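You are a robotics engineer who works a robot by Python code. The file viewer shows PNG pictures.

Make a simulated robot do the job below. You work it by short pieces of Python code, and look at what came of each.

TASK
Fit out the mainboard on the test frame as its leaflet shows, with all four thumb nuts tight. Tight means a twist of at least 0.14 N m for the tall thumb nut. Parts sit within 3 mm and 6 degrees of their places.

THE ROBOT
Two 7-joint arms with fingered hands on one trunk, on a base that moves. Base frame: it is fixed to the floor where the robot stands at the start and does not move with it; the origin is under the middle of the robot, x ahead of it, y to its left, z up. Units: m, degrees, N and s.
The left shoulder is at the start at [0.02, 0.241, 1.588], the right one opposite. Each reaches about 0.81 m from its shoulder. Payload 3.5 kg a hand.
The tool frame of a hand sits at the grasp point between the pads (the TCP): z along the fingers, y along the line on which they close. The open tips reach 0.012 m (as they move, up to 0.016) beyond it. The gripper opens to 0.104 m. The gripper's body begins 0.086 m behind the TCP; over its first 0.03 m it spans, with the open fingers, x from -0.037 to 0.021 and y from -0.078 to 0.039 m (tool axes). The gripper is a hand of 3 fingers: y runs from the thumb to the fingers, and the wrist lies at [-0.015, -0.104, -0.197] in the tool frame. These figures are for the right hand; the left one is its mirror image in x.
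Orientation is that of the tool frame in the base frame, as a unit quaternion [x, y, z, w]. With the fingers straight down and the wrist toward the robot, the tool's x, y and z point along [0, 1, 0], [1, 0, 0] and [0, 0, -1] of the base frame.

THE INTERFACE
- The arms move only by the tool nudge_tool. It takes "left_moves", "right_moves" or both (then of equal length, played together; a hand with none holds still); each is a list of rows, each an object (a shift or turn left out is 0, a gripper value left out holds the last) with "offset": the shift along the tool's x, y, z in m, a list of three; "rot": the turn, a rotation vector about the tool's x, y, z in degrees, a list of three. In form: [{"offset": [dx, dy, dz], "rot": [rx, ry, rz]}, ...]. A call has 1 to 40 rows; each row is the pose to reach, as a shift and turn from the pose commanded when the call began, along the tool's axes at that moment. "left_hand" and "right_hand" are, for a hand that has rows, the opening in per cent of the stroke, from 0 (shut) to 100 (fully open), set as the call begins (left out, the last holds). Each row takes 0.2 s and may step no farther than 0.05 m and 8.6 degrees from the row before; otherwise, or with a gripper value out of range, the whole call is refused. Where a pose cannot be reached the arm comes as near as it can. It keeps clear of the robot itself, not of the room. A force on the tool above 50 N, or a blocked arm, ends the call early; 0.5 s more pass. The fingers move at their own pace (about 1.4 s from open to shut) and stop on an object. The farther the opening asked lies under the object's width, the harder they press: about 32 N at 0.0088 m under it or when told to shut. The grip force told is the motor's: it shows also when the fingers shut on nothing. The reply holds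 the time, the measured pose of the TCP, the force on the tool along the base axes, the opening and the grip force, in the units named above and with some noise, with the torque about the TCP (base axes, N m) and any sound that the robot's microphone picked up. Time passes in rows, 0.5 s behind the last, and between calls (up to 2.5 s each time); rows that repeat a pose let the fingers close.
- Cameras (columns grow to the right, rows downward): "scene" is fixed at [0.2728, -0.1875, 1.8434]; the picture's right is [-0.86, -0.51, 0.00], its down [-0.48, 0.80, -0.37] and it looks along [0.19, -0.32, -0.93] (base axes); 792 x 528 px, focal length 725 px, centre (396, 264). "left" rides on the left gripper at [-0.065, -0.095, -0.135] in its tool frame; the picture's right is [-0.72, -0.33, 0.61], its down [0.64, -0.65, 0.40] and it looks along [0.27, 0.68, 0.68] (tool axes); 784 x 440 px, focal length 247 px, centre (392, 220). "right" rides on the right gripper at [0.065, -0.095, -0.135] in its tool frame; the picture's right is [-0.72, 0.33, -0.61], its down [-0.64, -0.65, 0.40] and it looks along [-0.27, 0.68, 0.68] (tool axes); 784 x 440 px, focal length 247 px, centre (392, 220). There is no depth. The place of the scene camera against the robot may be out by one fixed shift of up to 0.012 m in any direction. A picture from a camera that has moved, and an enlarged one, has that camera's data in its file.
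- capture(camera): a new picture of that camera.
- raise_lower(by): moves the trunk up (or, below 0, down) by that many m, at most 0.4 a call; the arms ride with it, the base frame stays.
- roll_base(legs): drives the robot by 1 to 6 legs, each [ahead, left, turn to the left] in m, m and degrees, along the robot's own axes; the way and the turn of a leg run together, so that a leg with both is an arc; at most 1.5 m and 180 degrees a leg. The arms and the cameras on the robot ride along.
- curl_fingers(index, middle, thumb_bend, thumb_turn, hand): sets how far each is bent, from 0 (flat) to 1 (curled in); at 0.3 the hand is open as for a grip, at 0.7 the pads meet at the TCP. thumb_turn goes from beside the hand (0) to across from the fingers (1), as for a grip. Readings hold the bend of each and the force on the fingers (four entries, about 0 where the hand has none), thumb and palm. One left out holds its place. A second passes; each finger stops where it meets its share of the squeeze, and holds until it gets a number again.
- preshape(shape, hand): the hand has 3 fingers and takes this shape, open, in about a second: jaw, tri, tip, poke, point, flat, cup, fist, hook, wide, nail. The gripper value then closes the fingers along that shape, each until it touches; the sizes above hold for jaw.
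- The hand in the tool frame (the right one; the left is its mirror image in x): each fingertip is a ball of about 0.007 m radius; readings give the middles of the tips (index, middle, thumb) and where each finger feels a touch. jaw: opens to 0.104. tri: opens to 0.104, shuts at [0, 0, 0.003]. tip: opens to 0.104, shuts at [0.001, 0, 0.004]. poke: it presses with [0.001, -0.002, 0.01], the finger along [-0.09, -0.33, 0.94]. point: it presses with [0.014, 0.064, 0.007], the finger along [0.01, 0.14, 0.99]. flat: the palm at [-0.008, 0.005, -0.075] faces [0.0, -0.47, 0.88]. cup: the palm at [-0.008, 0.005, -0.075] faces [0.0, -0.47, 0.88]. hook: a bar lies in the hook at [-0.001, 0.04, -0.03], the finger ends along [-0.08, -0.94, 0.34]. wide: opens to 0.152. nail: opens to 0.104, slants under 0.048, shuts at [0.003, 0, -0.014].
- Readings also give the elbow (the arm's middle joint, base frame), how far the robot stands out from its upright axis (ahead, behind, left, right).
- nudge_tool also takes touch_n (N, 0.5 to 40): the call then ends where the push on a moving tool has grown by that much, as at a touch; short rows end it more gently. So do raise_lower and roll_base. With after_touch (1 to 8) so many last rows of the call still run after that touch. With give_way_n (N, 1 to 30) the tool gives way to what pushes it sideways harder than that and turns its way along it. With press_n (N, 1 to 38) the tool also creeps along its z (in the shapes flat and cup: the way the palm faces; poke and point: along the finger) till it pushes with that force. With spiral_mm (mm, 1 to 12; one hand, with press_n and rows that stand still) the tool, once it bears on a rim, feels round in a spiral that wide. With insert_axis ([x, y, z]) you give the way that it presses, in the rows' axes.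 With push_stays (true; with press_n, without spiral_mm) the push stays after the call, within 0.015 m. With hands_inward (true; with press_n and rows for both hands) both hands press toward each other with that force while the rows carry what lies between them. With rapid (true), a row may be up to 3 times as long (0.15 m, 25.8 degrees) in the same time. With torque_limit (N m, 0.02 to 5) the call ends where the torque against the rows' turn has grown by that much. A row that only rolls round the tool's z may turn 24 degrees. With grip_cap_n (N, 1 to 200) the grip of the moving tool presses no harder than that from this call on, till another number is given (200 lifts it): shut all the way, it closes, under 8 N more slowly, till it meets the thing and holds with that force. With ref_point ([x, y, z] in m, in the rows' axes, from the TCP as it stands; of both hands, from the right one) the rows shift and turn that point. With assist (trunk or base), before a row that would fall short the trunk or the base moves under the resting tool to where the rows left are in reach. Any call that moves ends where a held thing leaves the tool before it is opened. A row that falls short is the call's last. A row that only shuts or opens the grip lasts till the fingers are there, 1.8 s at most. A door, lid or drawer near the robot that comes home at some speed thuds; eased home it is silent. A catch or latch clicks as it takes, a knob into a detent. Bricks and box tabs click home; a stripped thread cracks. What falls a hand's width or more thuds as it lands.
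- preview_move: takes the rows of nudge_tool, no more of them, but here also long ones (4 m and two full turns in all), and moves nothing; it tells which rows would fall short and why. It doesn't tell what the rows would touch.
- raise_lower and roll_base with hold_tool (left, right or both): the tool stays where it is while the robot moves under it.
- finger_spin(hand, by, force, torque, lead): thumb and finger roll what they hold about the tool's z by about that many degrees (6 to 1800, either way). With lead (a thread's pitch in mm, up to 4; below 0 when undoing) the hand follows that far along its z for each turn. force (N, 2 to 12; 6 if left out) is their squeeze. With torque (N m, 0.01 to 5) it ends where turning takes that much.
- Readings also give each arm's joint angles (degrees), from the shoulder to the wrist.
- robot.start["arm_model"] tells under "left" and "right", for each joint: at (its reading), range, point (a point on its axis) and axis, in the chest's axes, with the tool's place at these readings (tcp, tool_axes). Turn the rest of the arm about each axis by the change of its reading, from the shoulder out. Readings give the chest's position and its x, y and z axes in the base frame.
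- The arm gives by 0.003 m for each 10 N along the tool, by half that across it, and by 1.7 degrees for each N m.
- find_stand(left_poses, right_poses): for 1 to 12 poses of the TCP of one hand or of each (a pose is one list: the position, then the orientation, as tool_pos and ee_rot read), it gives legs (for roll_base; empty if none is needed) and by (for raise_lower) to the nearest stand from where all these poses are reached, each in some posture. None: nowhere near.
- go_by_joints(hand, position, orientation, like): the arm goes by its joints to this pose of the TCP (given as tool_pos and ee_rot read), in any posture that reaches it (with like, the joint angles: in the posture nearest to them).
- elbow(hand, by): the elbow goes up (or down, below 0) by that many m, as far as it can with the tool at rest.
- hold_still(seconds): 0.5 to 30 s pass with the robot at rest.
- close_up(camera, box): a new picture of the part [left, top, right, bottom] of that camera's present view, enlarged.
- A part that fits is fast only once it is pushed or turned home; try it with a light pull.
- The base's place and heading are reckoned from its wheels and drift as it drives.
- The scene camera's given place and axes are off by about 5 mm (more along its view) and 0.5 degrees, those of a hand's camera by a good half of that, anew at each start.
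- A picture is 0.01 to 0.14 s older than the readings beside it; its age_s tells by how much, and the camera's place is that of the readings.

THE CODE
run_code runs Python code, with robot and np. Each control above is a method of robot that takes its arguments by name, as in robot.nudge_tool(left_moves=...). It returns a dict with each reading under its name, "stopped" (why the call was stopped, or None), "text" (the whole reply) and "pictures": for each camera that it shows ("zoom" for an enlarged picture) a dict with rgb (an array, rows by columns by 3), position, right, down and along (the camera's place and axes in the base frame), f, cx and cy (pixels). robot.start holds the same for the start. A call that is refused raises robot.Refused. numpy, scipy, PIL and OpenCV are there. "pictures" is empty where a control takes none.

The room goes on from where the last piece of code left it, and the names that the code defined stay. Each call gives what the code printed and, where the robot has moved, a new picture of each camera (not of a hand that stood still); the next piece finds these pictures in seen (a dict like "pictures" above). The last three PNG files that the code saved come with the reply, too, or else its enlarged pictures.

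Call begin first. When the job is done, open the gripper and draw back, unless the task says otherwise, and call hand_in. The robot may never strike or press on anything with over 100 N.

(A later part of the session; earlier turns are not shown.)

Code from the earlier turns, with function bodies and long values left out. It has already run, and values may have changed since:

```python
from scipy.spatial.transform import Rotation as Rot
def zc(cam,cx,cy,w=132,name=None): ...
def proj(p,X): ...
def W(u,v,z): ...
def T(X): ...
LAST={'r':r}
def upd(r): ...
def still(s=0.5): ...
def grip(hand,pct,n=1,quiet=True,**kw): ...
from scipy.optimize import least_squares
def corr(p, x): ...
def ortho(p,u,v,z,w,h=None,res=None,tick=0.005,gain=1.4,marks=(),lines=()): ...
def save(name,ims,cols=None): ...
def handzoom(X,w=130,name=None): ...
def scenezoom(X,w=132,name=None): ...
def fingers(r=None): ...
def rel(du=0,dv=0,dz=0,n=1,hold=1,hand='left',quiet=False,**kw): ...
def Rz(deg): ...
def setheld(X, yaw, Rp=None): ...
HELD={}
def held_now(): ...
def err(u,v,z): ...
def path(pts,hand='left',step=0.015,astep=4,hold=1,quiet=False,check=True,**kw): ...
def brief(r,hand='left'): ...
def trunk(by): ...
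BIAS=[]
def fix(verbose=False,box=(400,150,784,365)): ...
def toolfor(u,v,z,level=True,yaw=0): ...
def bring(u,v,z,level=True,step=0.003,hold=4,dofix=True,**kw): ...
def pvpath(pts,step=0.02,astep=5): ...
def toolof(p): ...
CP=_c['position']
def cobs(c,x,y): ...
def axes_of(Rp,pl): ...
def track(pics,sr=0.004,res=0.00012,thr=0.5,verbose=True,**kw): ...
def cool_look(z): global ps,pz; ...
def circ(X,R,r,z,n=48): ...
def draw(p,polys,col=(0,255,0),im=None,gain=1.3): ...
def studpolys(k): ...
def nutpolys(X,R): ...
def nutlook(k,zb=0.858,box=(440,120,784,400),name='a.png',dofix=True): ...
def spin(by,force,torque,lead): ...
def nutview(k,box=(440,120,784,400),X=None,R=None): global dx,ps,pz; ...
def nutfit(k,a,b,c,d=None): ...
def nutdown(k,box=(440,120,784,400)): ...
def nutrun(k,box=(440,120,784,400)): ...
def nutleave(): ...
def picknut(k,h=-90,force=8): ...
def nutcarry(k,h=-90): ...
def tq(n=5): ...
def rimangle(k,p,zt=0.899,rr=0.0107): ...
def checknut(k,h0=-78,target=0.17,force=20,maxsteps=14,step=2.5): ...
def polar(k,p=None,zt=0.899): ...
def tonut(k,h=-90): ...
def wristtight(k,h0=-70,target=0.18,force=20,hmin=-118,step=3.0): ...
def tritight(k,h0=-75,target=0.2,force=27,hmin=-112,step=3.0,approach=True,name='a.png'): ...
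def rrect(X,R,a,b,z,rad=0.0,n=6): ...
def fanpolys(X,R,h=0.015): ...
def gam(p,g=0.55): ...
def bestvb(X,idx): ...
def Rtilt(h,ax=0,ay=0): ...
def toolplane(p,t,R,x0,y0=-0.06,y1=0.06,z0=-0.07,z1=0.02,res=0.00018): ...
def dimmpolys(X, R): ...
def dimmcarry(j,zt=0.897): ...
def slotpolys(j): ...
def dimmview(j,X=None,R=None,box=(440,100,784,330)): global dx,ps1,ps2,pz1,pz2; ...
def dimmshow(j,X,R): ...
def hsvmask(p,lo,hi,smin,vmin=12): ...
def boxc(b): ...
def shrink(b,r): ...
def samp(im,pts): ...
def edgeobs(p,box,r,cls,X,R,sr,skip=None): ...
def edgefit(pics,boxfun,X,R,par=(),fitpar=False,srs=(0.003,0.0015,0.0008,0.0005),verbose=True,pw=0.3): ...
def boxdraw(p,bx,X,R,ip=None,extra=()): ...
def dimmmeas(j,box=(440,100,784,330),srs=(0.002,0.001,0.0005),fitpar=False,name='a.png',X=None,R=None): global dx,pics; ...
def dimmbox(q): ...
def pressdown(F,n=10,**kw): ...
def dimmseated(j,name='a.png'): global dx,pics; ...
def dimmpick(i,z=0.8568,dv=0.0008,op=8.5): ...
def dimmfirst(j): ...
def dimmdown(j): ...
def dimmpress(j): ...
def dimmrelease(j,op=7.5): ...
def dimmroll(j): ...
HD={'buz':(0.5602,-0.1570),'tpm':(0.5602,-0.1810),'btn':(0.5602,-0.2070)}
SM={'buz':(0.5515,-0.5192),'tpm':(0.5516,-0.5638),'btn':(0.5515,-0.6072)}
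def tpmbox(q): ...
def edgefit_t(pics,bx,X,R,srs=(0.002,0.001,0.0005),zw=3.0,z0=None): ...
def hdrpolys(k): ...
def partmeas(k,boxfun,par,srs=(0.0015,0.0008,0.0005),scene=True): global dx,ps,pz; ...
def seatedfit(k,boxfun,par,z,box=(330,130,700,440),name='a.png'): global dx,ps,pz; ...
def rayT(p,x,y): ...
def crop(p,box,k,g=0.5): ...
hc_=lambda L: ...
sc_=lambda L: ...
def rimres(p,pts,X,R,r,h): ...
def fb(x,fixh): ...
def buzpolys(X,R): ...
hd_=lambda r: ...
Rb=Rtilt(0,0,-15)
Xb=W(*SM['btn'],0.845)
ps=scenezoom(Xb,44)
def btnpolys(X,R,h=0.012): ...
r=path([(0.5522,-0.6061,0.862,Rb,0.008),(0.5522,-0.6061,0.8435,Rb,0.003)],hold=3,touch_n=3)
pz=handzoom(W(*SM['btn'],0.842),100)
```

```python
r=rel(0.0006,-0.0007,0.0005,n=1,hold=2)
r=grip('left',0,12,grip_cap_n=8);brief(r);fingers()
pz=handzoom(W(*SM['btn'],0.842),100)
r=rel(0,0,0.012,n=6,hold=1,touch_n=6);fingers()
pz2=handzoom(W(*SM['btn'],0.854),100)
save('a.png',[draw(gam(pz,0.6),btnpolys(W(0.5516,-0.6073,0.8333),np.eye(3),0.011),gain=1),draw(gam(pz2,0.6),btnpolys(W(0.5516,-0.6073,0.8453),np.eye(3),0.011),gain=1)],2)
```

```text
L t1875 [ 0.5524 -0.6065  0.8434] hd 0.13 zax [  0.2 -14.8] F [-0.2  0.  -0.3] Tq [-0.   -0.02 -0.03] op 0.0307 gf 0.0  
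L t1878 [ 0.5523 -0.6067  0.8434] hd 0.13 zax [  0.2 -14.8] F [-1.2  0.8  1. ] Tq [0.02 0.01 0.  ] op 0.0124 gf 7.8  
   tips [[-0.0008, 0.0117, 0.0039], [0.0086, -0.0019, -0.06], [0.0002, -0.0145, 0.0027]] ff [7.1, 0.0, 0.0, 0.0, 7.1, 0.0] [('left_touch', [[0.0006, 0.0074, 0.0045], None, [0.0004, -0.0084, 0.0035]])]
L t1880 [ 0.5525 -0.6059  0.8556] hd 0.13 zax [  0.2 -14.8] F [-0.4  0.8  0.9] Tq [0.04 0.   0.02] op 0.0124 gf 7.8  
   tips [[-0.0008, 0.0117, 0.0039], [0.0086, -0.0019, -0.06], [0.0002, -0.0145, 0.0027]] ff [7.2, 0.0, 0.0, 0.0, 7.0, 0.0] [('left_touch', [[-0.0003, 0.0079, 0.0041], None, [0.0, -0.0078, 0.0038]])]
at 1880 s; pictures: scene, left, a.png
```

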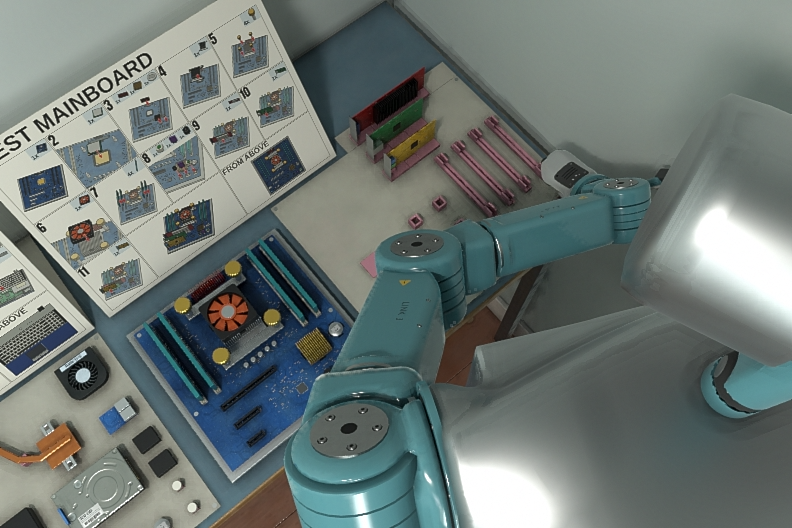

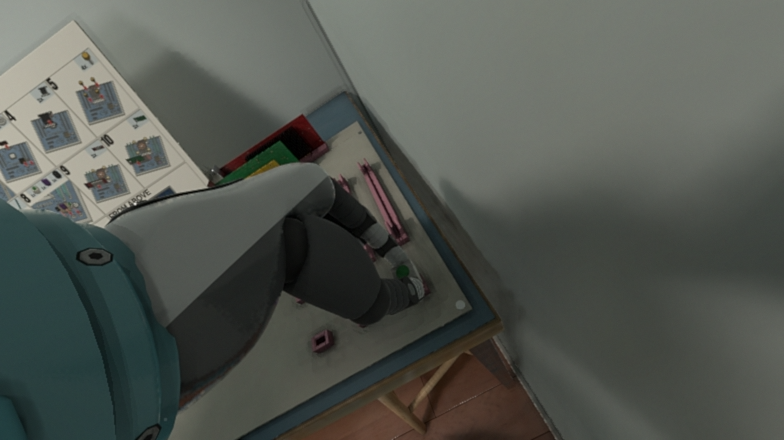

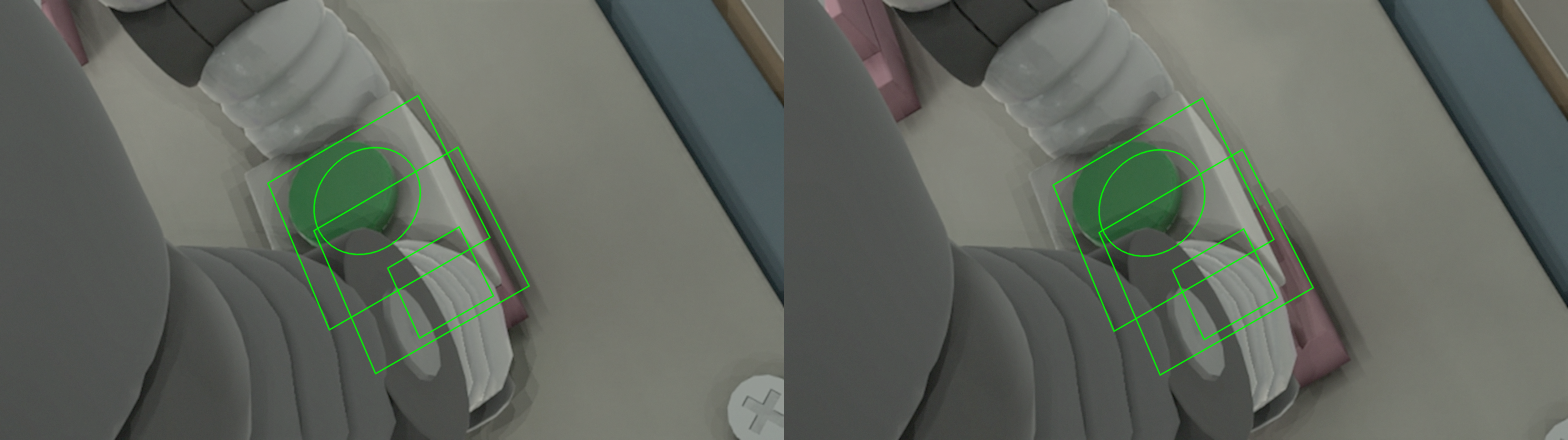

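```python
r=path([(0.5525,-0.59,0.90,Rb,0.012),(0.56,-0.40,0.92,Rb,0.02)],hold=1);fingers()
trunk(0.05)
pvpath([(0.56,-0.25,0.91,Rb),(0.5602,-0.206,0.89,Rb),(0.5602,-0.206,0.858,Rb)])
```

```text
L t1884 [ 0.5595 -0.4017  0.9203] hd 0.13 zax [  0.2 -14.8] F [-0.4  0.7  0.2] Tq [-0.03  0.01  0.02] op 0.0124 gf 7.6  
   tips [[-0.0008, 0.0117, 0.0039], [0.0086, -0.0019, -0.06], [0.0002, -0.0145, 0.0027]] ff [7.0, 0.0, 0.1, 0.0, 7.2, 0.1] [('left_touch', [[0.0001, 0.0079, 0.0038], None, [-0.0006, -0.0081, 0.0028]])]
L t1885 [ 0.561  -0.4019  0.9193] hd 0.13 zax [  0.2 -14.8] F [-0.5  0.  -0.3] Tq [0.   0.02 0.02] op 0.0124 gf 7.9  
chest [0.1365, -0.3601, 1.353] Relbow [ 0.1307 -0.5299  1.0508] Lelbow [ 0.5854 -0.0922  1.1397] [45.3, 24.1, -96.3, 115.8, 1.5, -96.3, 125.5]
13 every row is in reach
at 1885 s; pictures: scene, right, left
```

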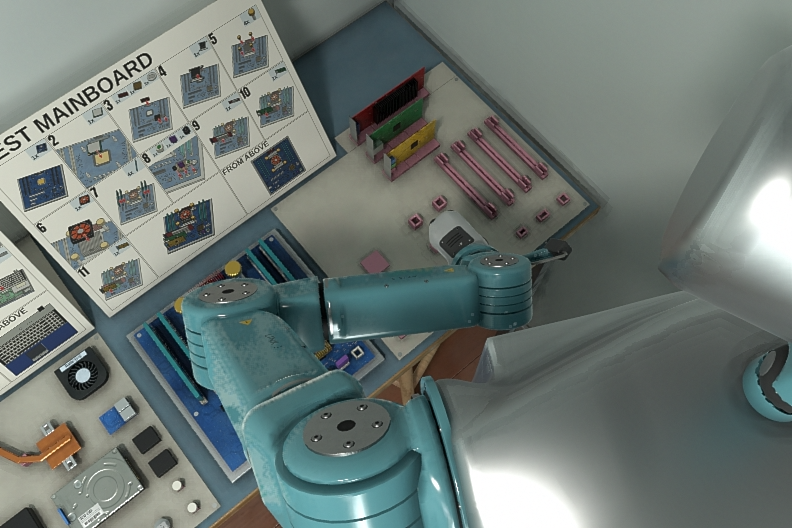

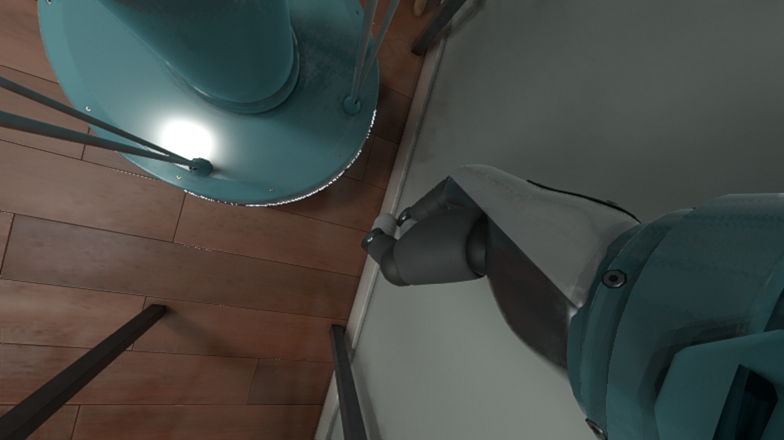

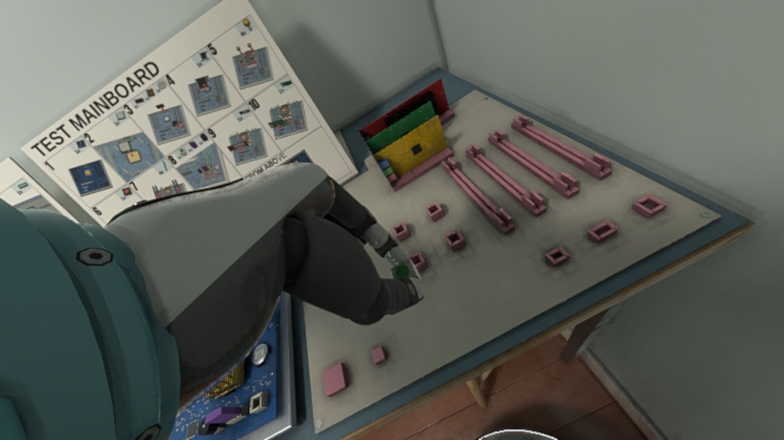

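```python
Rv=Rtilt(-90,0,-15)
pvpath([(0.58,-0.25,0.93,Rtilt(-20,0,-15)),(0.60,-0.16,0.93,Rv)])
r=path([(0.58,-0.25,0.93,Rtilt(-20,0,-15),0.02),(0.60,-0.16,0.93,Rv,0.02)],astep=5,hold=4);fingers()
dx=fix(True,(400,150,784,400));t,R=LAST['true']
Xb=t+R@np.array([0,-0.0004,0.004])-[0,0,0.006]
pz=corr(handzoom(Xb+[0,0,0.005],80),dx);ps=scenezoom(Xb+[0,0,0.005],44)
save('a.png',[draw(gam(p,0.7),btnpolys(Xb,Rz(-90),0.011),gain=1) for p in (pz,ps)],2)
save('b.png',[np.clip(gam(p,0.7)['rgb'],0,255).astype(np.uint8) for p in (pz,ps)],2)
```

```text
22 every row is in reach
L t1892 [ 0.5998 -0.1608  0.9315] hd -90.02 zax [-14.9  -0.1] F [ 0.1 -0.3 -0.7] Tq [-0.03  0.02  0.03] op 0.0123 gf 8.0  
   tips [[-0.0008, 0.0117, 0.0039], [0.0086, -0.0019, -0.06], [0.0002, -0.0145, 0.0027]] ff [6.9, 0.0, 0.0, 0.0, 6.9, 0.0] [('left_touch', [[0.0006, 0.0084, 0.004], None, [0.0002, -0.0081, 0.003]])]
localize n 170 res 0.022 mm true-read TCP mm [-1.41  0.37  0.25] rot [0.08 0.   0.06]
at 1892 s; pictures: scene, left, a.png, b.png
```

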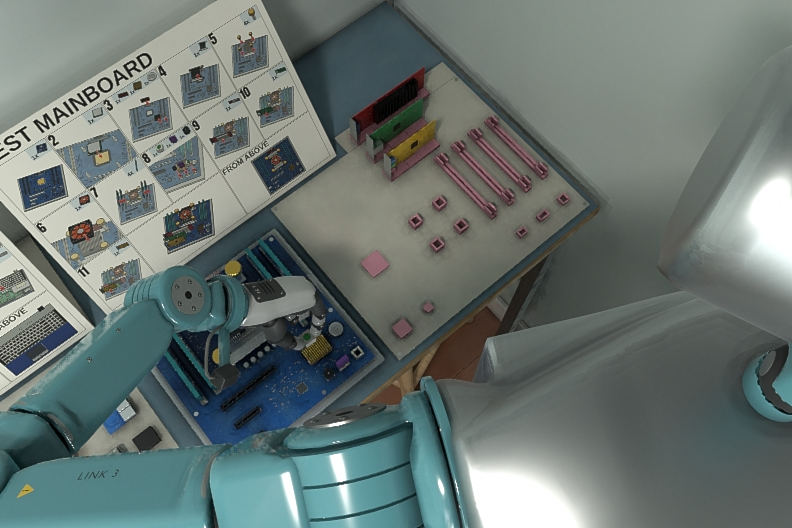

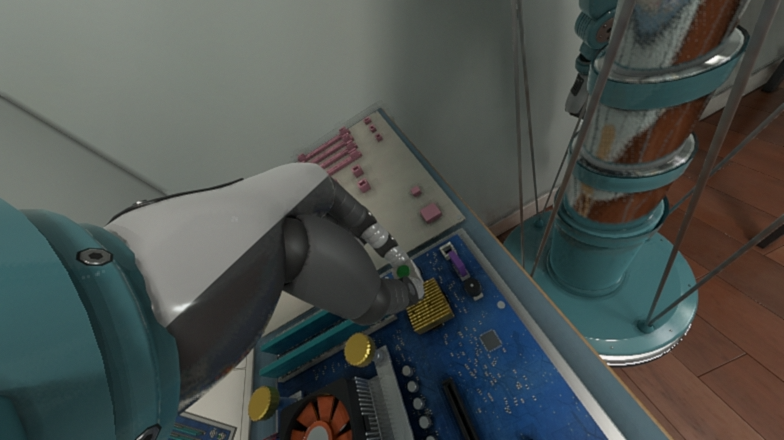

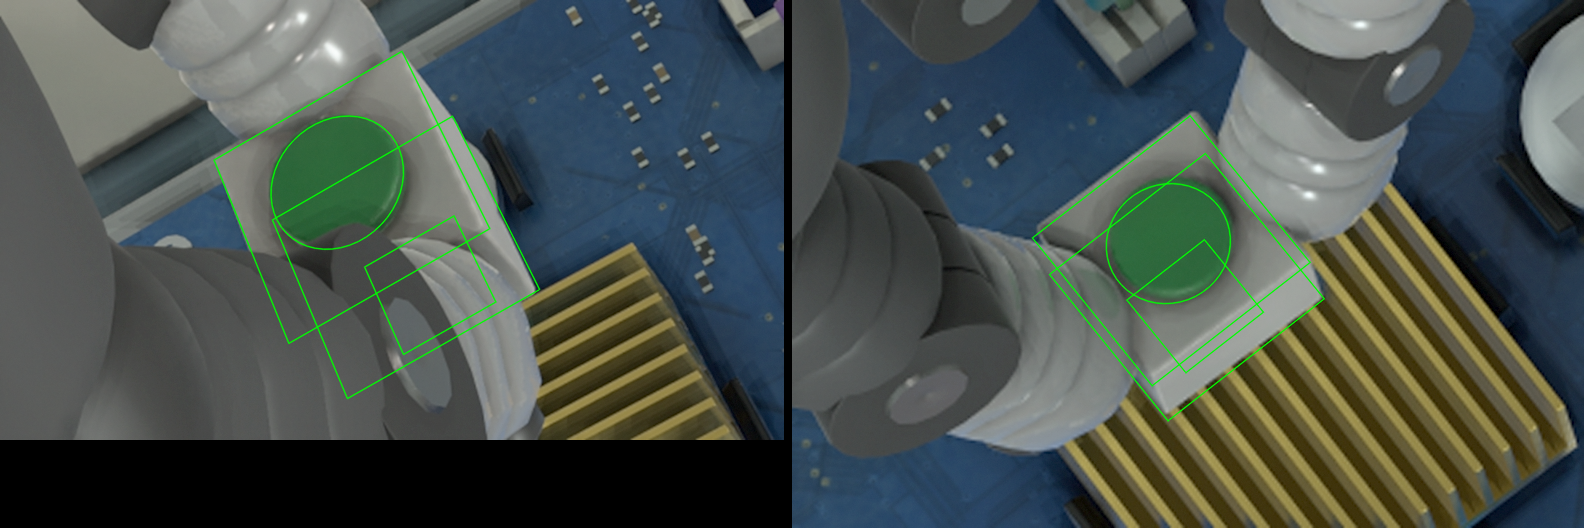

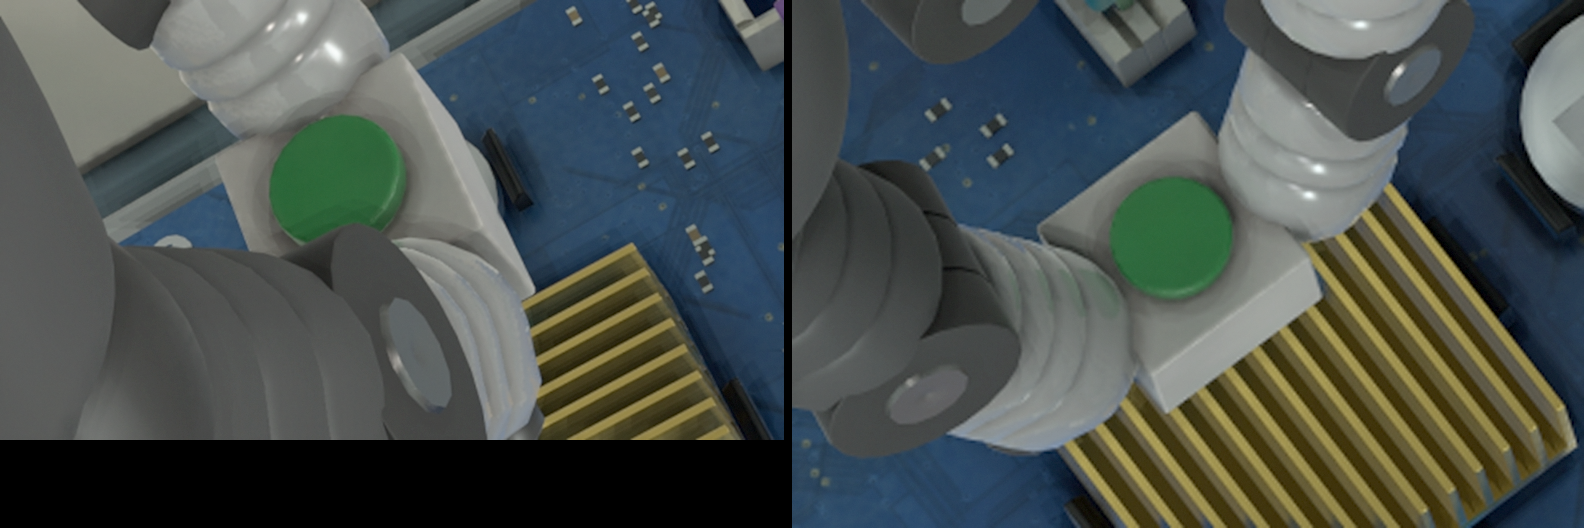

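```python
obs=[(pz,(1,-1,1),(215,158)),(pz,(-1,-1,1),(405,54)),(pz,(-1,1,0),(536,292)),
     (ps,(1,-1,1),(405,111)),(ps,(1,1,1),(245,230)),(ps,(-1,-1,1),(517,253)),(ps,(-1,1,1),(358,372)),(ps,(-1,-1,0),(531,296)),(ps,(-1,1,0),(375,412))]
def fbt(x):
    Xn=Xb+x[:3]*0.001;Rn=Rot.from_rotvec(np.radians(x[3:6])).as_matrix();a=0.008+x[6]*0.001;h=0.011+x[7]*0.001
    o=[]
    for p,c,uv in obs: o+=list(proj(p,Xn+Rn@W(c[0]*a,c[1]*a,c[2]*h))-np.array(uv))
    return np.r_[o,x[7]*2]
s=least_squares(fbt,np.zeros(8));print(np.round(s.x,2),np.round(s.fun,1),T(s.x[3:6]))
Xn=Xb+s.x[:3]*0.001;Rn=Rot.from_rotvec(np.radians(s.x[3:6])).as_matrix()@Rz(-90);BH=0.011+s.x[7]*0.001
save('a.png',[draw(gam(p,0.7),btnpolys(Xn,Rn,BH),gain=1) for p in (pz,ps)],2)
setheld(Xn,0,Rn);print(HELD['p']*1000);BIAS.clear()
Xt,Rt=toolfor(*HD['btn'],0.895);print(Xt,T(Rt[:,2]))
pvpath([(0.58,-0.23,0.93,Rtilt(-20,0,-15)),(*Xt,Rt)])
```

```text
[ 0.14 -0.46 -0.66  1.22  0.68 -1.4  -0.12  0.12] [-1.2  0.9 -6.7  0.6 -3.8 -0.  -0.6  1.2  1.  -2.1  1.3  5.4  1.6  3.3  1.2  2.3  0.3  2.1  0.2] [ 0.9427  1.0309 -1.3963]
[ 2.0071 -0.0016 10.3577]
[ 0.56   -0.2064  0.9055] [ 0.0222 -0.2427 -0.9699]
19 every row is in reach
at 1892 s; pictures: scene, a.png
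```

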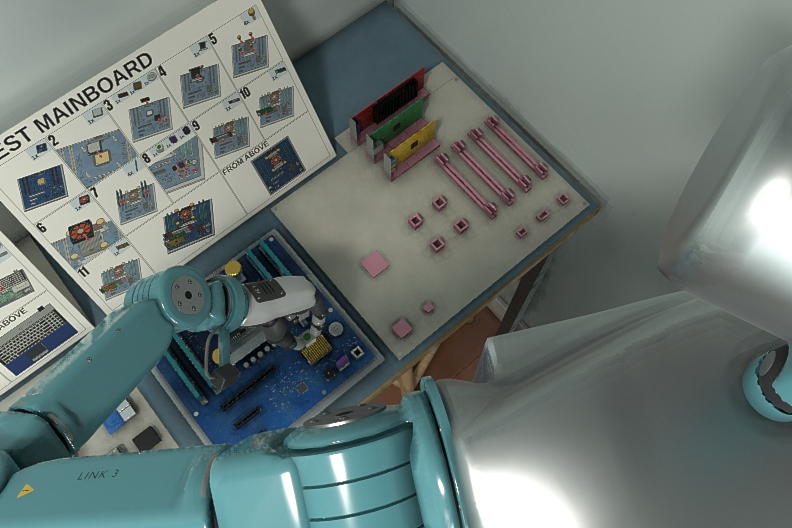

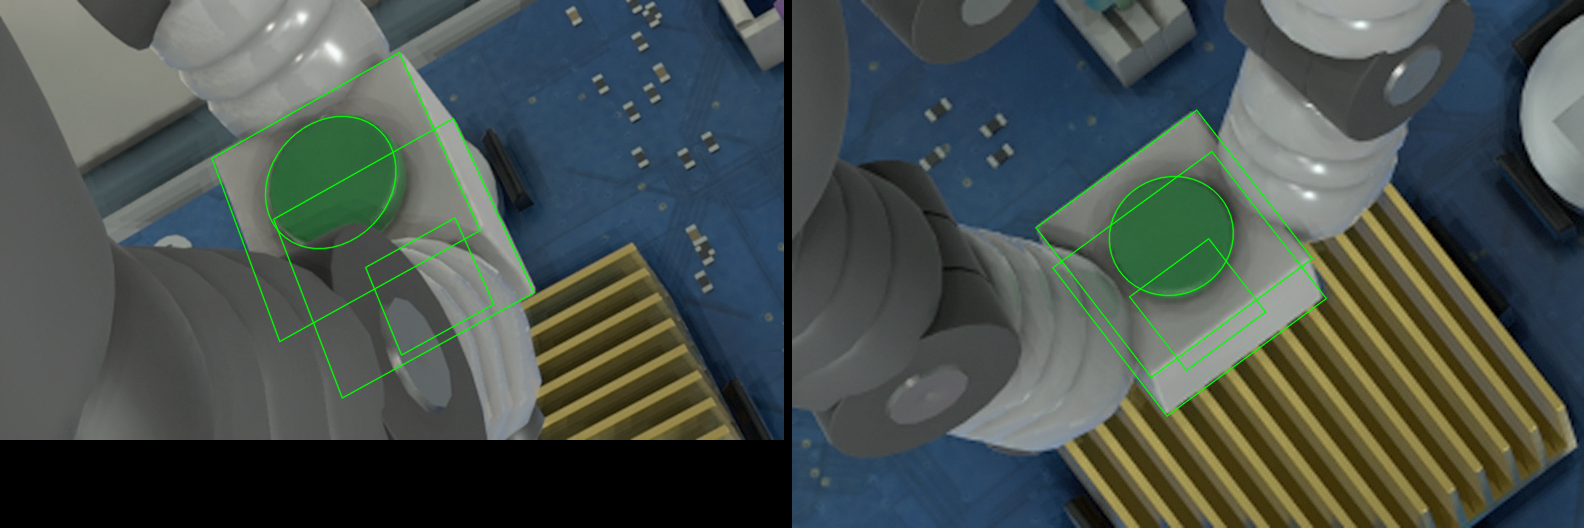

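```python
def fbt(x):
    Xn=Xb+x[:3]*0.001;Rn=Rot.from_rotvec(np.radians(x[3:6])).as_matrix();a=0.008+x[6]*0.001;h=0.011+x[7]*0.001
    o=[]
    for p,c,uv in obs: o+=list(proj(p,Xn+Rn@W(c[0]*a,c[1]*a,c[2]*h))-np.array(uv))
    for p,uv in ((pz,(336,180)),(ps,(379,235))): o+=list(1.5*(proj(p,Xn+Rn@W(0,0,h+0.002+x[8]*0.001))-np.array(uv)))
    return np.r_[o,x[7]*1,x[8]*2]
s=least_squares(fbt,np.zeros(9));print(np.round(s.x,2),np.round(s.fun,1),T(s.x[3:6]))
Xn=Xb+s.x[:3]*0.001;Rn=Rot.from_rotvec(np.radians(s.x[3:6])).as_matrix()@Rz(-90);BH=0.011+s.x[7]*0.001
setheld(Xn,0,Rn);print(HELD['p']*1000);BIAS.clear()
Xt,Rt=toolfor(*HD['btn'],0.895);print(Xt,T(Rt[:,2]))
r=path([(0.58,-0.23,0.93,Rtilt(-20,0,-15),0.02),(*Xt,Rt,0.012)],astep=5,hold=2)
bring(*HD['btn'],0.875,dofix=False,touch_n=3)
dx=fix(True,(300,130,640,420));err(*HD['btn'],0.875)
X,R=held_now()
pz=corr(handzoom(X+[0,0,-0.004],100),dx)
save('a.png',[draw(gam(pz,0.6),hdrpolys('btn'),(255,0,0),im=draw(gam(pz,0.6),btnpolys(X,R,BH),gain=1))],1)
```

```text
[ 0.17 -0.41 -0.61  1.24  0.01 -1.16 -0.14  0.25 -0.3 ] [-1.1 -0.3 -6.3 -0.1 -3.7  0.1 -0.9  1.7  1.5 -1.4  1.7  5.8  2.7  3.8  0.4  2.3  0.3  2.2 -5.5  2.1  2.   3.9  0.2 -0.6] [ 1.173   0.4117 -1.1622]
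[ 2.0067 -0.0596 10.3096]
[ 0.56   -0.2063  0.9055] [ 0.0252 -0.2531 -0.9671]
L t1896 [ 0.5594 -0.2062  0.9059] hd 1.13 zax [  1.6 -14.6] F [-0.8  0.5  0.1] Tq [0.02 0.01 0.  ] op 0.0124 gf 7.7  
L t1898 [ 0.5598 -0.2053  0.8841] hd 1.42 zax [  1.5 -14.7] F [ 0.8 -0.2  0.2] Tq [ 0.02  0.01 -0.02] op 0.0124 gf 8.0  
localize n 43 res 0.065 mm true-read TCP mm [-0.12 -1.04  0.79] rot [0.06 0.02 0.09]
  err mm [ 0.56 -0.47 -0.63] deg [ 0.07  0.12 -0.2 ]
at 1898 s; pictures: scene, left, a.png
```

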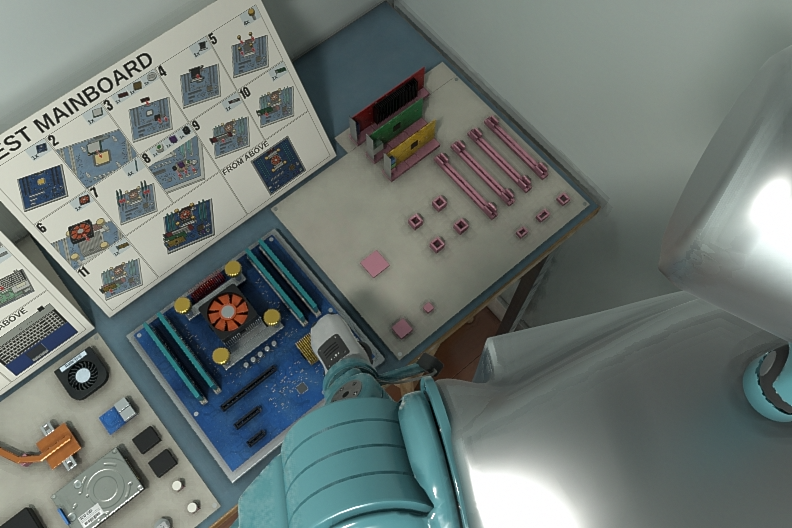

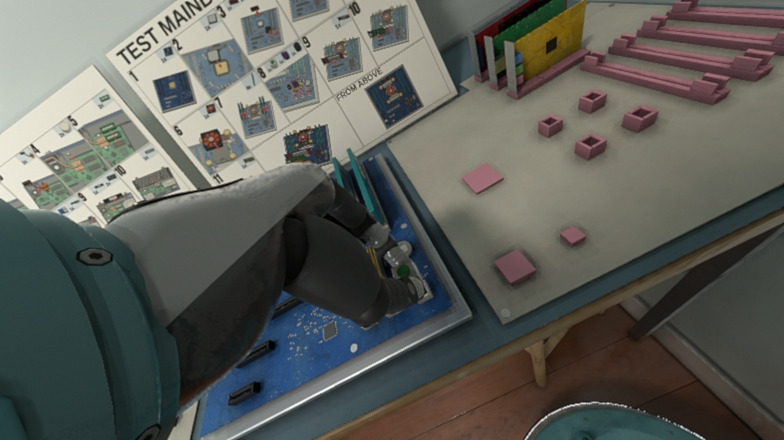

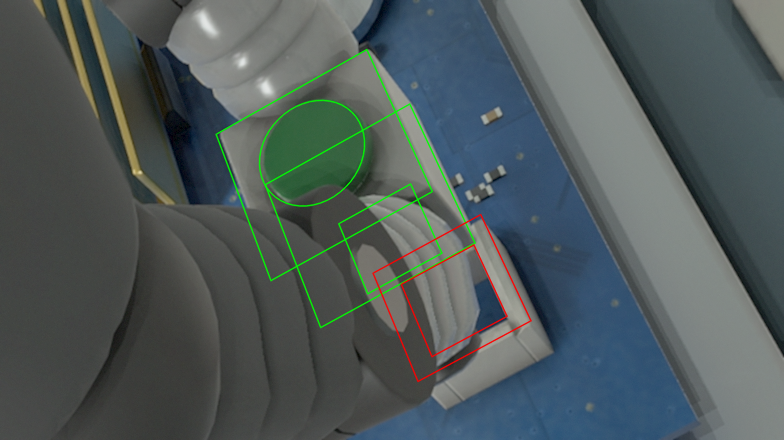

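```python
FB1=(200,130,640,430)
hb=(HD['btn'][0],HD['btn'][1]+0.0002)
bring(*hb,0.862,dofix=False,touch_n=2.5);fingers()
dx=fix(True,FB1);err(*hb,0.862)
r=bring(*hb,0.855,dofix=False,touch_n=2.5,step=0.001,hold=1);fingers()
r=still(0.5)
dx=fix(True,FB1);err(*hb,0.853)
X,R=held_now()
pz=corr(handzoom(X+[0,0,0.004],80),dx)
save('a.png',[draw(gam(pz,0.6),hdrpolys('btn'),(255,0,0),im=draw(gam(pz,0.6),btnpolys(W(*HD['btn'],0.858),np.eye(3),BH),gain=1)),np.clip(gam(pz,0.6)['rgb'],0,255).astype(np.uint8)],2)
```

```text
L t1900 [ 0.5605 -0.2057  0.8731] hd 0.99 zax [  1.2 -14.8] F [ 0.2 -0.5  0.1] Tq [ 0.01 -0.02  0.  ] op 0.0124 gf 8.1  
   tips [[-0.0008, 0.0117, 0.0039], [0.0086, -0.0019, -0.06], [-0.0003, -0.0129, 0.0027]] ff [7.1, 0.0, 0.1, 0.1, 7.2, 0.0] [('left_touch', [[0.0001, 0.0073, 0.0042], None, [-0.0001, -0.0079, 0.0029]])]
localize n 44 res 0.040 mm true-read TCP mm [-0.67 -0.84 -0.91] rot [-0.06 -0.07  0.13]
  err mm [ 0.2  -0.73 -0.7 ] deg [0.04 0.14 0.29]
L t1902 [ 0.5621 -0.2059  0.8682] hd 1.11 zax [  1.5 -14.7] F [0.3 0.  0.4] Tq [0.   0.   0.01] op 0.0124 gf 7.5 TOUCH stopped in row 7 ( 
   tips [[-0.0006, 0.0117, 0.004], [0.0086, -0.0019, -0.06], [-0.0003, -0.0129, 0.0027]] ff [7.3, 0.1, 0.0, 0.0, 6.9, 0.0] [('left_touch', [[0.0, 0.0078, 0.0043], None, [0.0005, -0.008, 0.0026]])]
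localize n 44 res 0.044 mm true-read TCP mm [ 0.29 -1.    0.63] rot [0.06 0.03 0.01]
  err mm [ 0.16  0.41 -5.4 ] deg [0.07 0.06 0.23]
at 1903 s; pictures: scene, left, a.png
```

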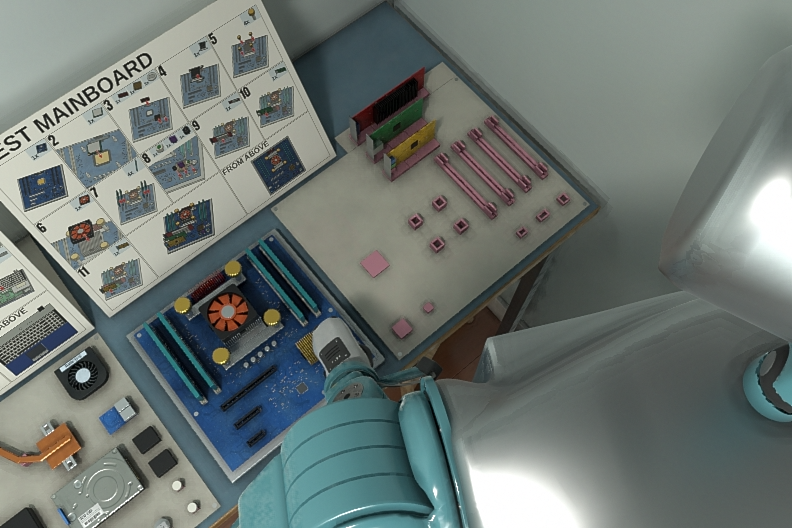

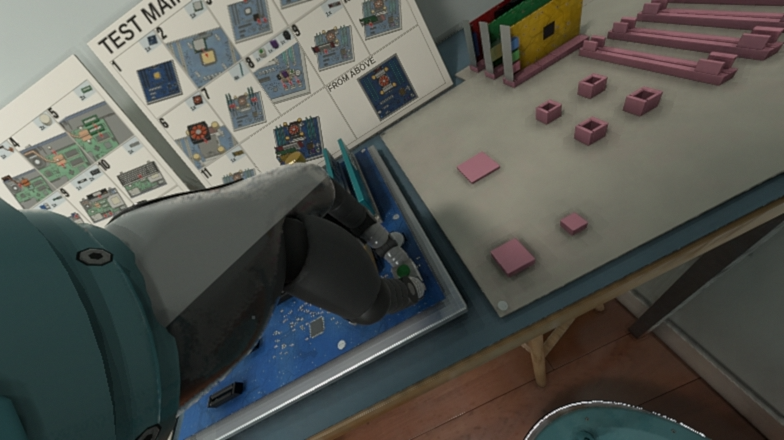

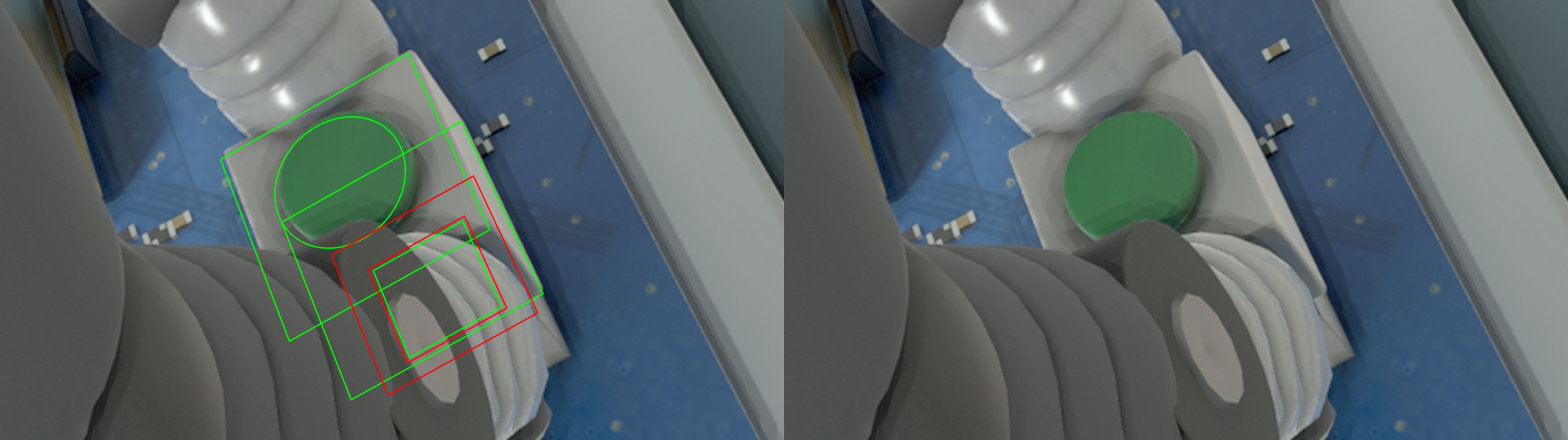

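```python
def btnlook(z):
    global dx,pz
    dx=fix(False,FB1);err(*hb,0.853)
    pz=corr(handzoom(W(*HD['btn'],0.86),80),dx)
    save('a.png',[draw(gam(pz,0.6),hdrpolys('btn'),(255,0,0),im=draw(gam(pz,0.6),btnpolys(W(*HD['btn'],z),np.eye(3),BH),gain=1)),np.clip(gam(pz,0.6)['rgb'],0,255).astype(np.uint8)],2)
r=grip('left',0,3,grip_cap_n=16);brief(r)
r=pressdown(6,8);print(hd_(r))
btnlook(0.858)
```

```text
L t1903 [ 0.562  -0.2059  0.8683] hd 1.11 zax [  1.5 -14.7] F [-0.3 -0.3 -0.2] Tq [ 0.03 -0.01  0.04] op 0.0128 gf 15.8  
L t1905 [ 0.5606 -0.207   0.8664] hd 1.41 zax [  1.4 -14.6] F [-0.1  0.3  5.3] Tq [ 0.01  0.   -0.03] op 0.0128 gf 16.3  
   tips [[-0.0006, 0.0123, 0.0037], [0.0086, -0.0019, -0.06], [-0.0003, -0.0129, 0.0027]] ff [16.0, 0.0, 0.1, 0.1, 15.7, 0.0] [('left_touch', [[0.0, 0.008, 0.0029], None, [0.0004, -0.0078, 0.003]])]
[]
  err mm [ 0.21  0.73 -3.28] deg [-0.07 -0.2  -0.22]
at 1905 s; pictures: scene, a.png
```

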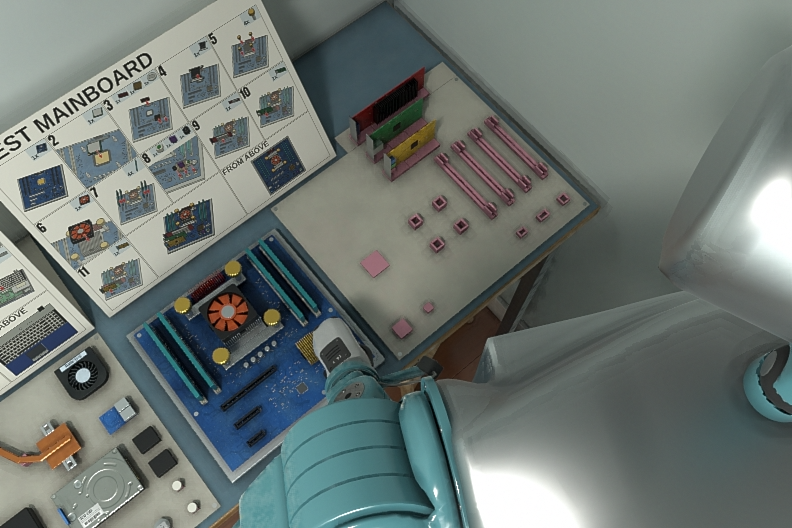

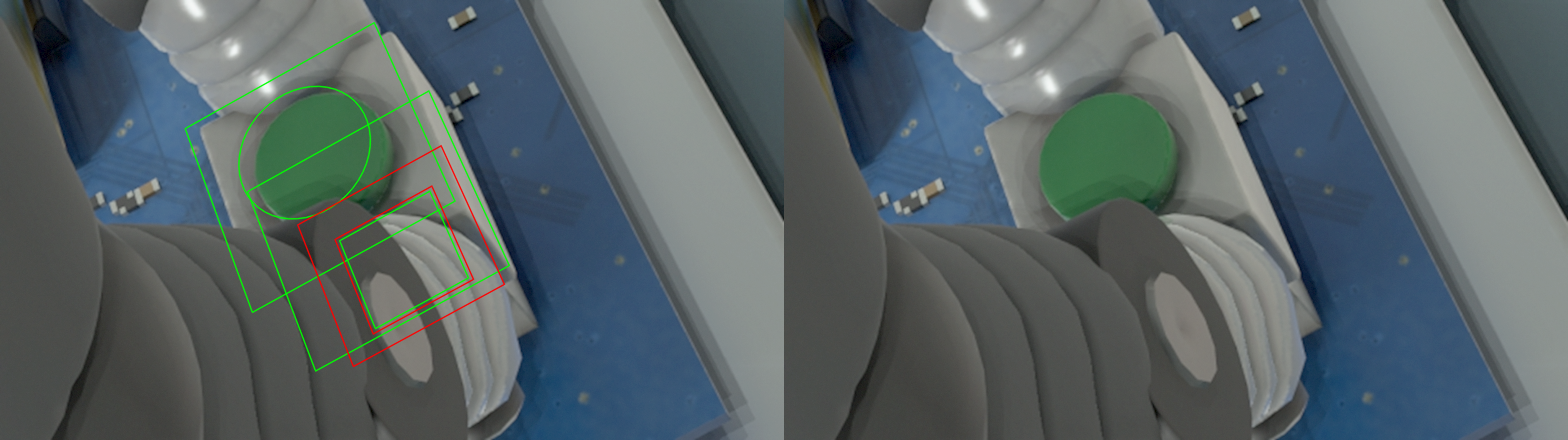

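```python
r=rel(0,0.0009,0,n=1,hold=1);print(hd_(r))
r=pressdown(10,8);print(hd_(r))
btnlook(0.853)
```

```text
L t1906 [ 0.5603 -0.2057  0.8656] hd 1.49 zax [  1.3 -14.5] F [ 0.4 -0.6  3.9] Tq [-0.02 -0.02 -0.01] op 0.0129 gf 16.1  
[]
L t1908 [ 0.5611 -0.2059  0.8617] hd 1.44 zax [  1.6 -14.5] F [-0.7 -1.2  9.8] Tq [-0.01 -0.03  0.  ] op 0.013 gf 16.5  ['heard: snap']
   tips [[-0.0011, 0.0117, 0.0032], [0.0086, -0.0019, -0.06], [-0.0012, -0.0129, 0.0019]] ff [16.1, 0.1, 0.1, 0.1, 16.8, 0.0] [('left_touch', [[-0.0011, 0.0079, 0.0029], None, [-0.0009, -0.0077, 0.0023]])]
['heard: snap']
  err mm [-0.08 -0.78  1.62] deg [ 0.   -0.09 -0.19]
at 1908 s; pictures: scene, left, a.png
```

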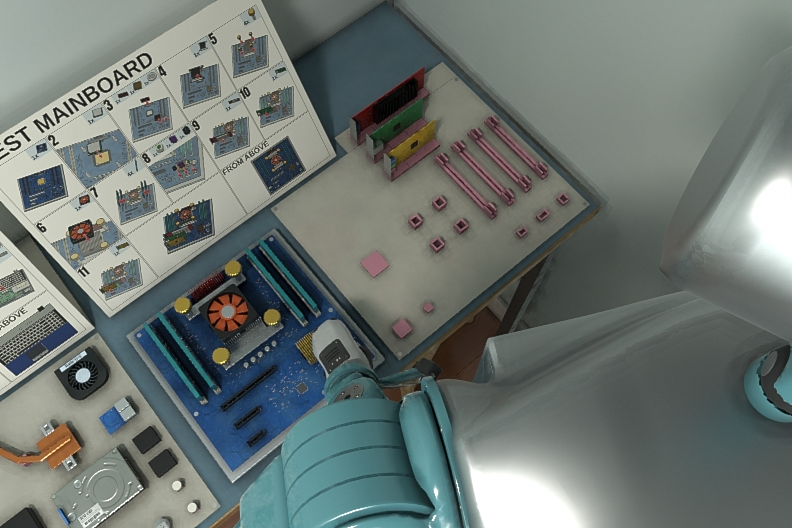

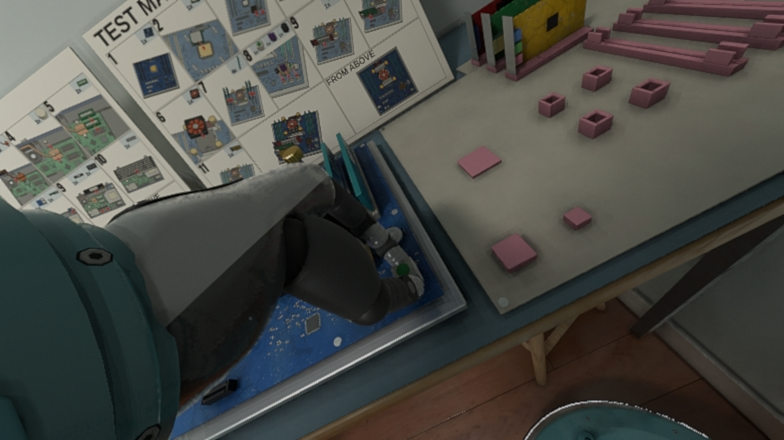

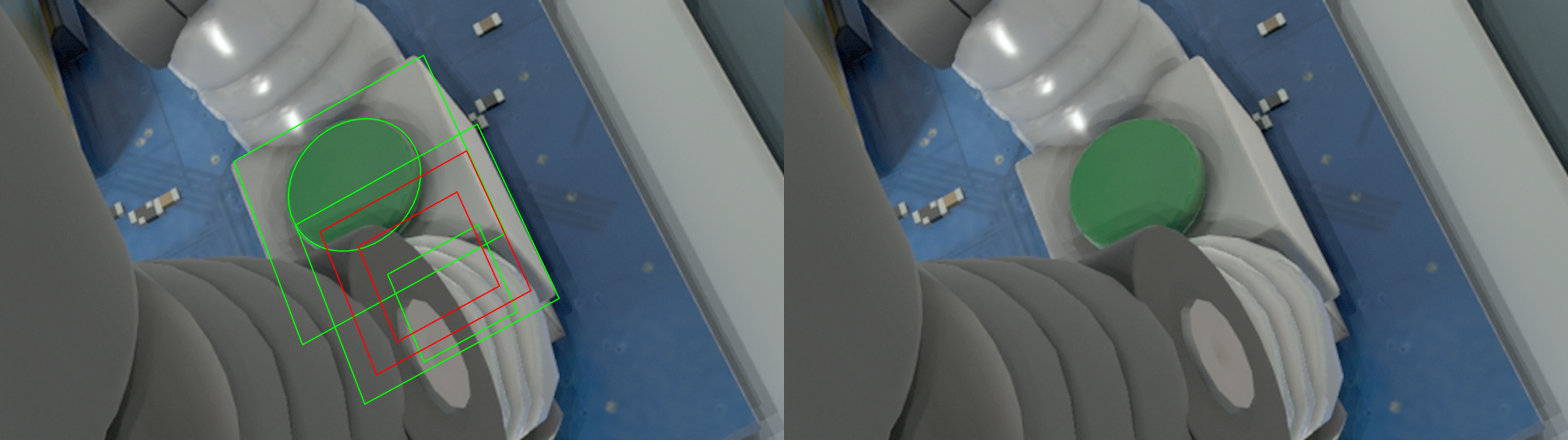

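```python
r=rel(0,-0.0005,0.004,n=2,hold=2);fingers()
r=grip('left',22,4,grip_cap_n=8);brief(r);fingers()
r=rel(0,0,0.016,n=6,hold=1,touch_n=2.5);fingers()
r=rel(0,0,0.04,n=5,hold=1,touch_n=3)
r=path([(0.58,-0.22,0.935,Rtilt(-20,0,-15),0.02),(0.62,-0.12,0.94,-90,0.02)],astep=5,hold=4)
dx=fix(True,(400,150,784,440))
pz=corr(handzoom(W(0.58,-0.185,0.855),150),dx);ps=scenezoom(W(0.58,-0.185,0.855),88)
save('a.png',[draw(gam(p,0.7),btnpolys(W(*HD['btn'],0.853),np.eye(3),BH)[:3]+buzpolys(W(*HD['buz'],0.853),np.eye(3))[:2],gain=1) for p in (pz,ps)],2)
```

```text
L t1909 [ 0.5612 -0.2062  0.8622] hd 1.48 zax [  1.3 -14.4] F [-0.5 -0.7  2.4] Tq [-0.03 -0.02  0.02] op 0.013 gf 16.0  
   tips [[-0.0011, 0.0117, 0.0032], [0.0086, -0.0019, -0.06], [-0.0012, -0.0129, 0.0019]] ff [15.5, 0.1, 0.0, 0.0, 15.9, 0.1] [('left_touch', [[-0.0004, 0.0081, 0.0034], None, [-0.0018, -0.0081, 0.0022]])]
L t1911 [ 0.5612 -0.2059  0.8617] hd 1.47 zax [  1.2 -14.3] F [0.6 0.4 0.6] Tq [-0.01  0.01  0.02] op 0.0229 gf 0.0  
   tips [[0.0003, 0.0178, 0.004], [0.0091, -0.003, -0.0488], [0.0002, -0.0197, 0.0029]] ff [0.0, 0.1, 0.0, 0.1, 0.0, 0.0] []
L t1912 [ 0.5604 -0.2054  0.8764] hd 1.49 zax [  1.4 -14.3] F [0.5 0.6 0. ] Tq [-0.   -0.02  0.01] op 0.0237 gf 0.0  
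   tips [[0.0003, 0.0178, 0.004], [0.0096, -0.0028, -0.0471], [-0.0002, -0.02, 0.0029]] ff [0.1, 0.0, 0.0, 0.1, 0.1, 0.1] []
L t1914 [ 0.5581 -0.2044  0.9178] hd 1.47 zax [  1.2 -14.3] F [ 0.3 -0.5  0.2] Tq [-0.01 -0.    0.01] op 0.0237 gf 0.0  
L t1919 [ 0.6197 -0.1204  0.9407] hd -89.98 zax [-0.2  0.2] F [-0.1  0.7  0.2] Tq [0.01 0.   0.03] op 0.0237 gf 0.1  
localize n 223 res 0.031 mm true-read TCP mm [-0.4   0.12 -0.5 ] rot [-0.01 -0.02  0.06]
at 1919 s; pictures: scene, left, a.png
```

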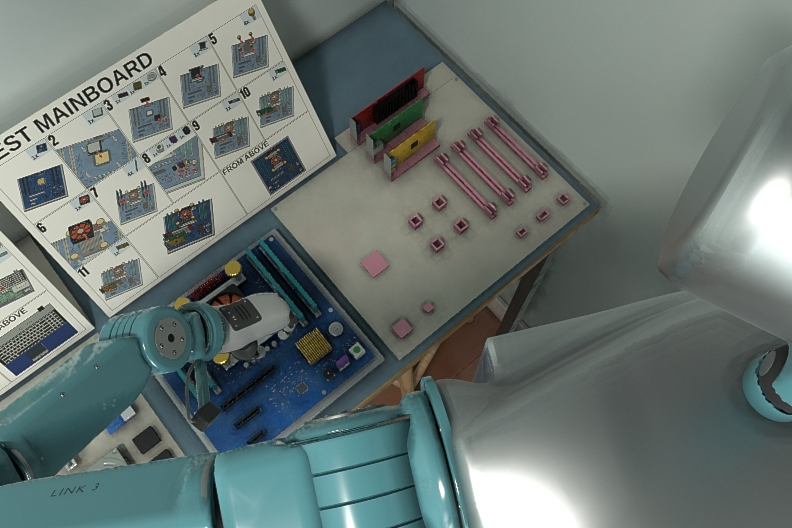

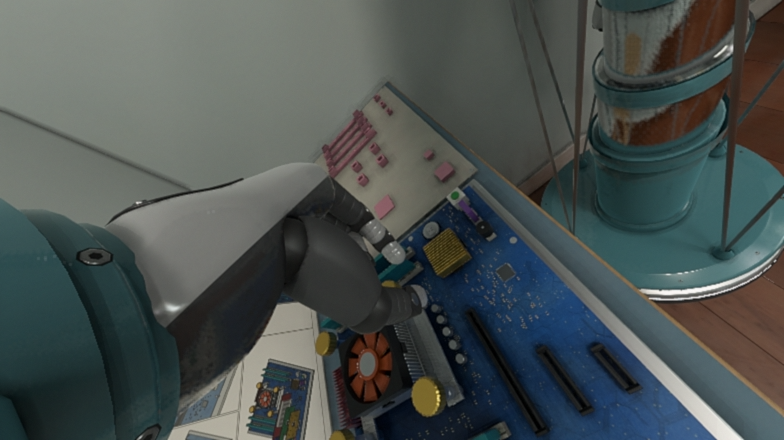

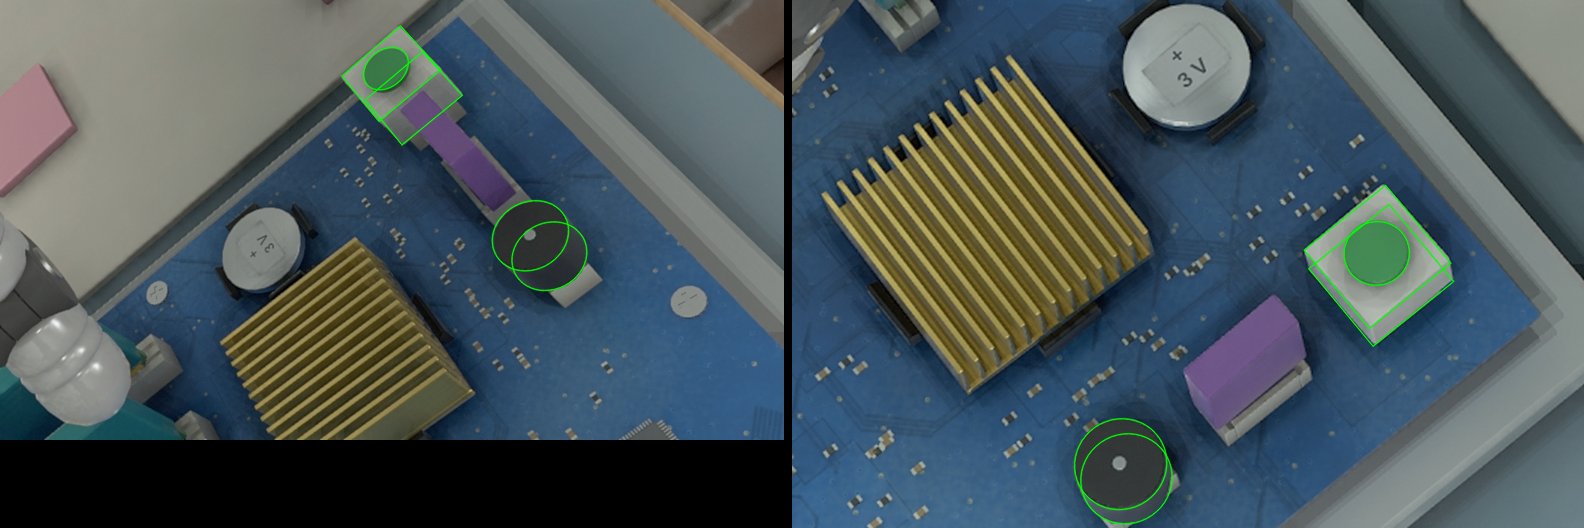

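```python
ims=[]
for c in [(231,133),(277,103),(122,275),(280,163)]:
    p=zc('scene',c[0],c[1],84);ims.append(np.clip(p['rgb']*1.2,0,255).astype(np.uint8))
save('a.png',ims,2)
pS=corr(handzoom(W(0.59,-0.05,0.85),260),dx);pS2=scenezoom(W(0.59,-0.055,0.85),132)
save('b.png',[ortho(pS,0.585,-0.06,0.853,0.12,0.09,0.12/1100,gain=2.2)],1)
save('c.png',[ortho(pS2,0.585,-0.06,0.853,0.12,0.09,0.12/1100,gain=2.2)],1)
```

```text
at 1919 s; pictures: a.png, b.png, c.png
```

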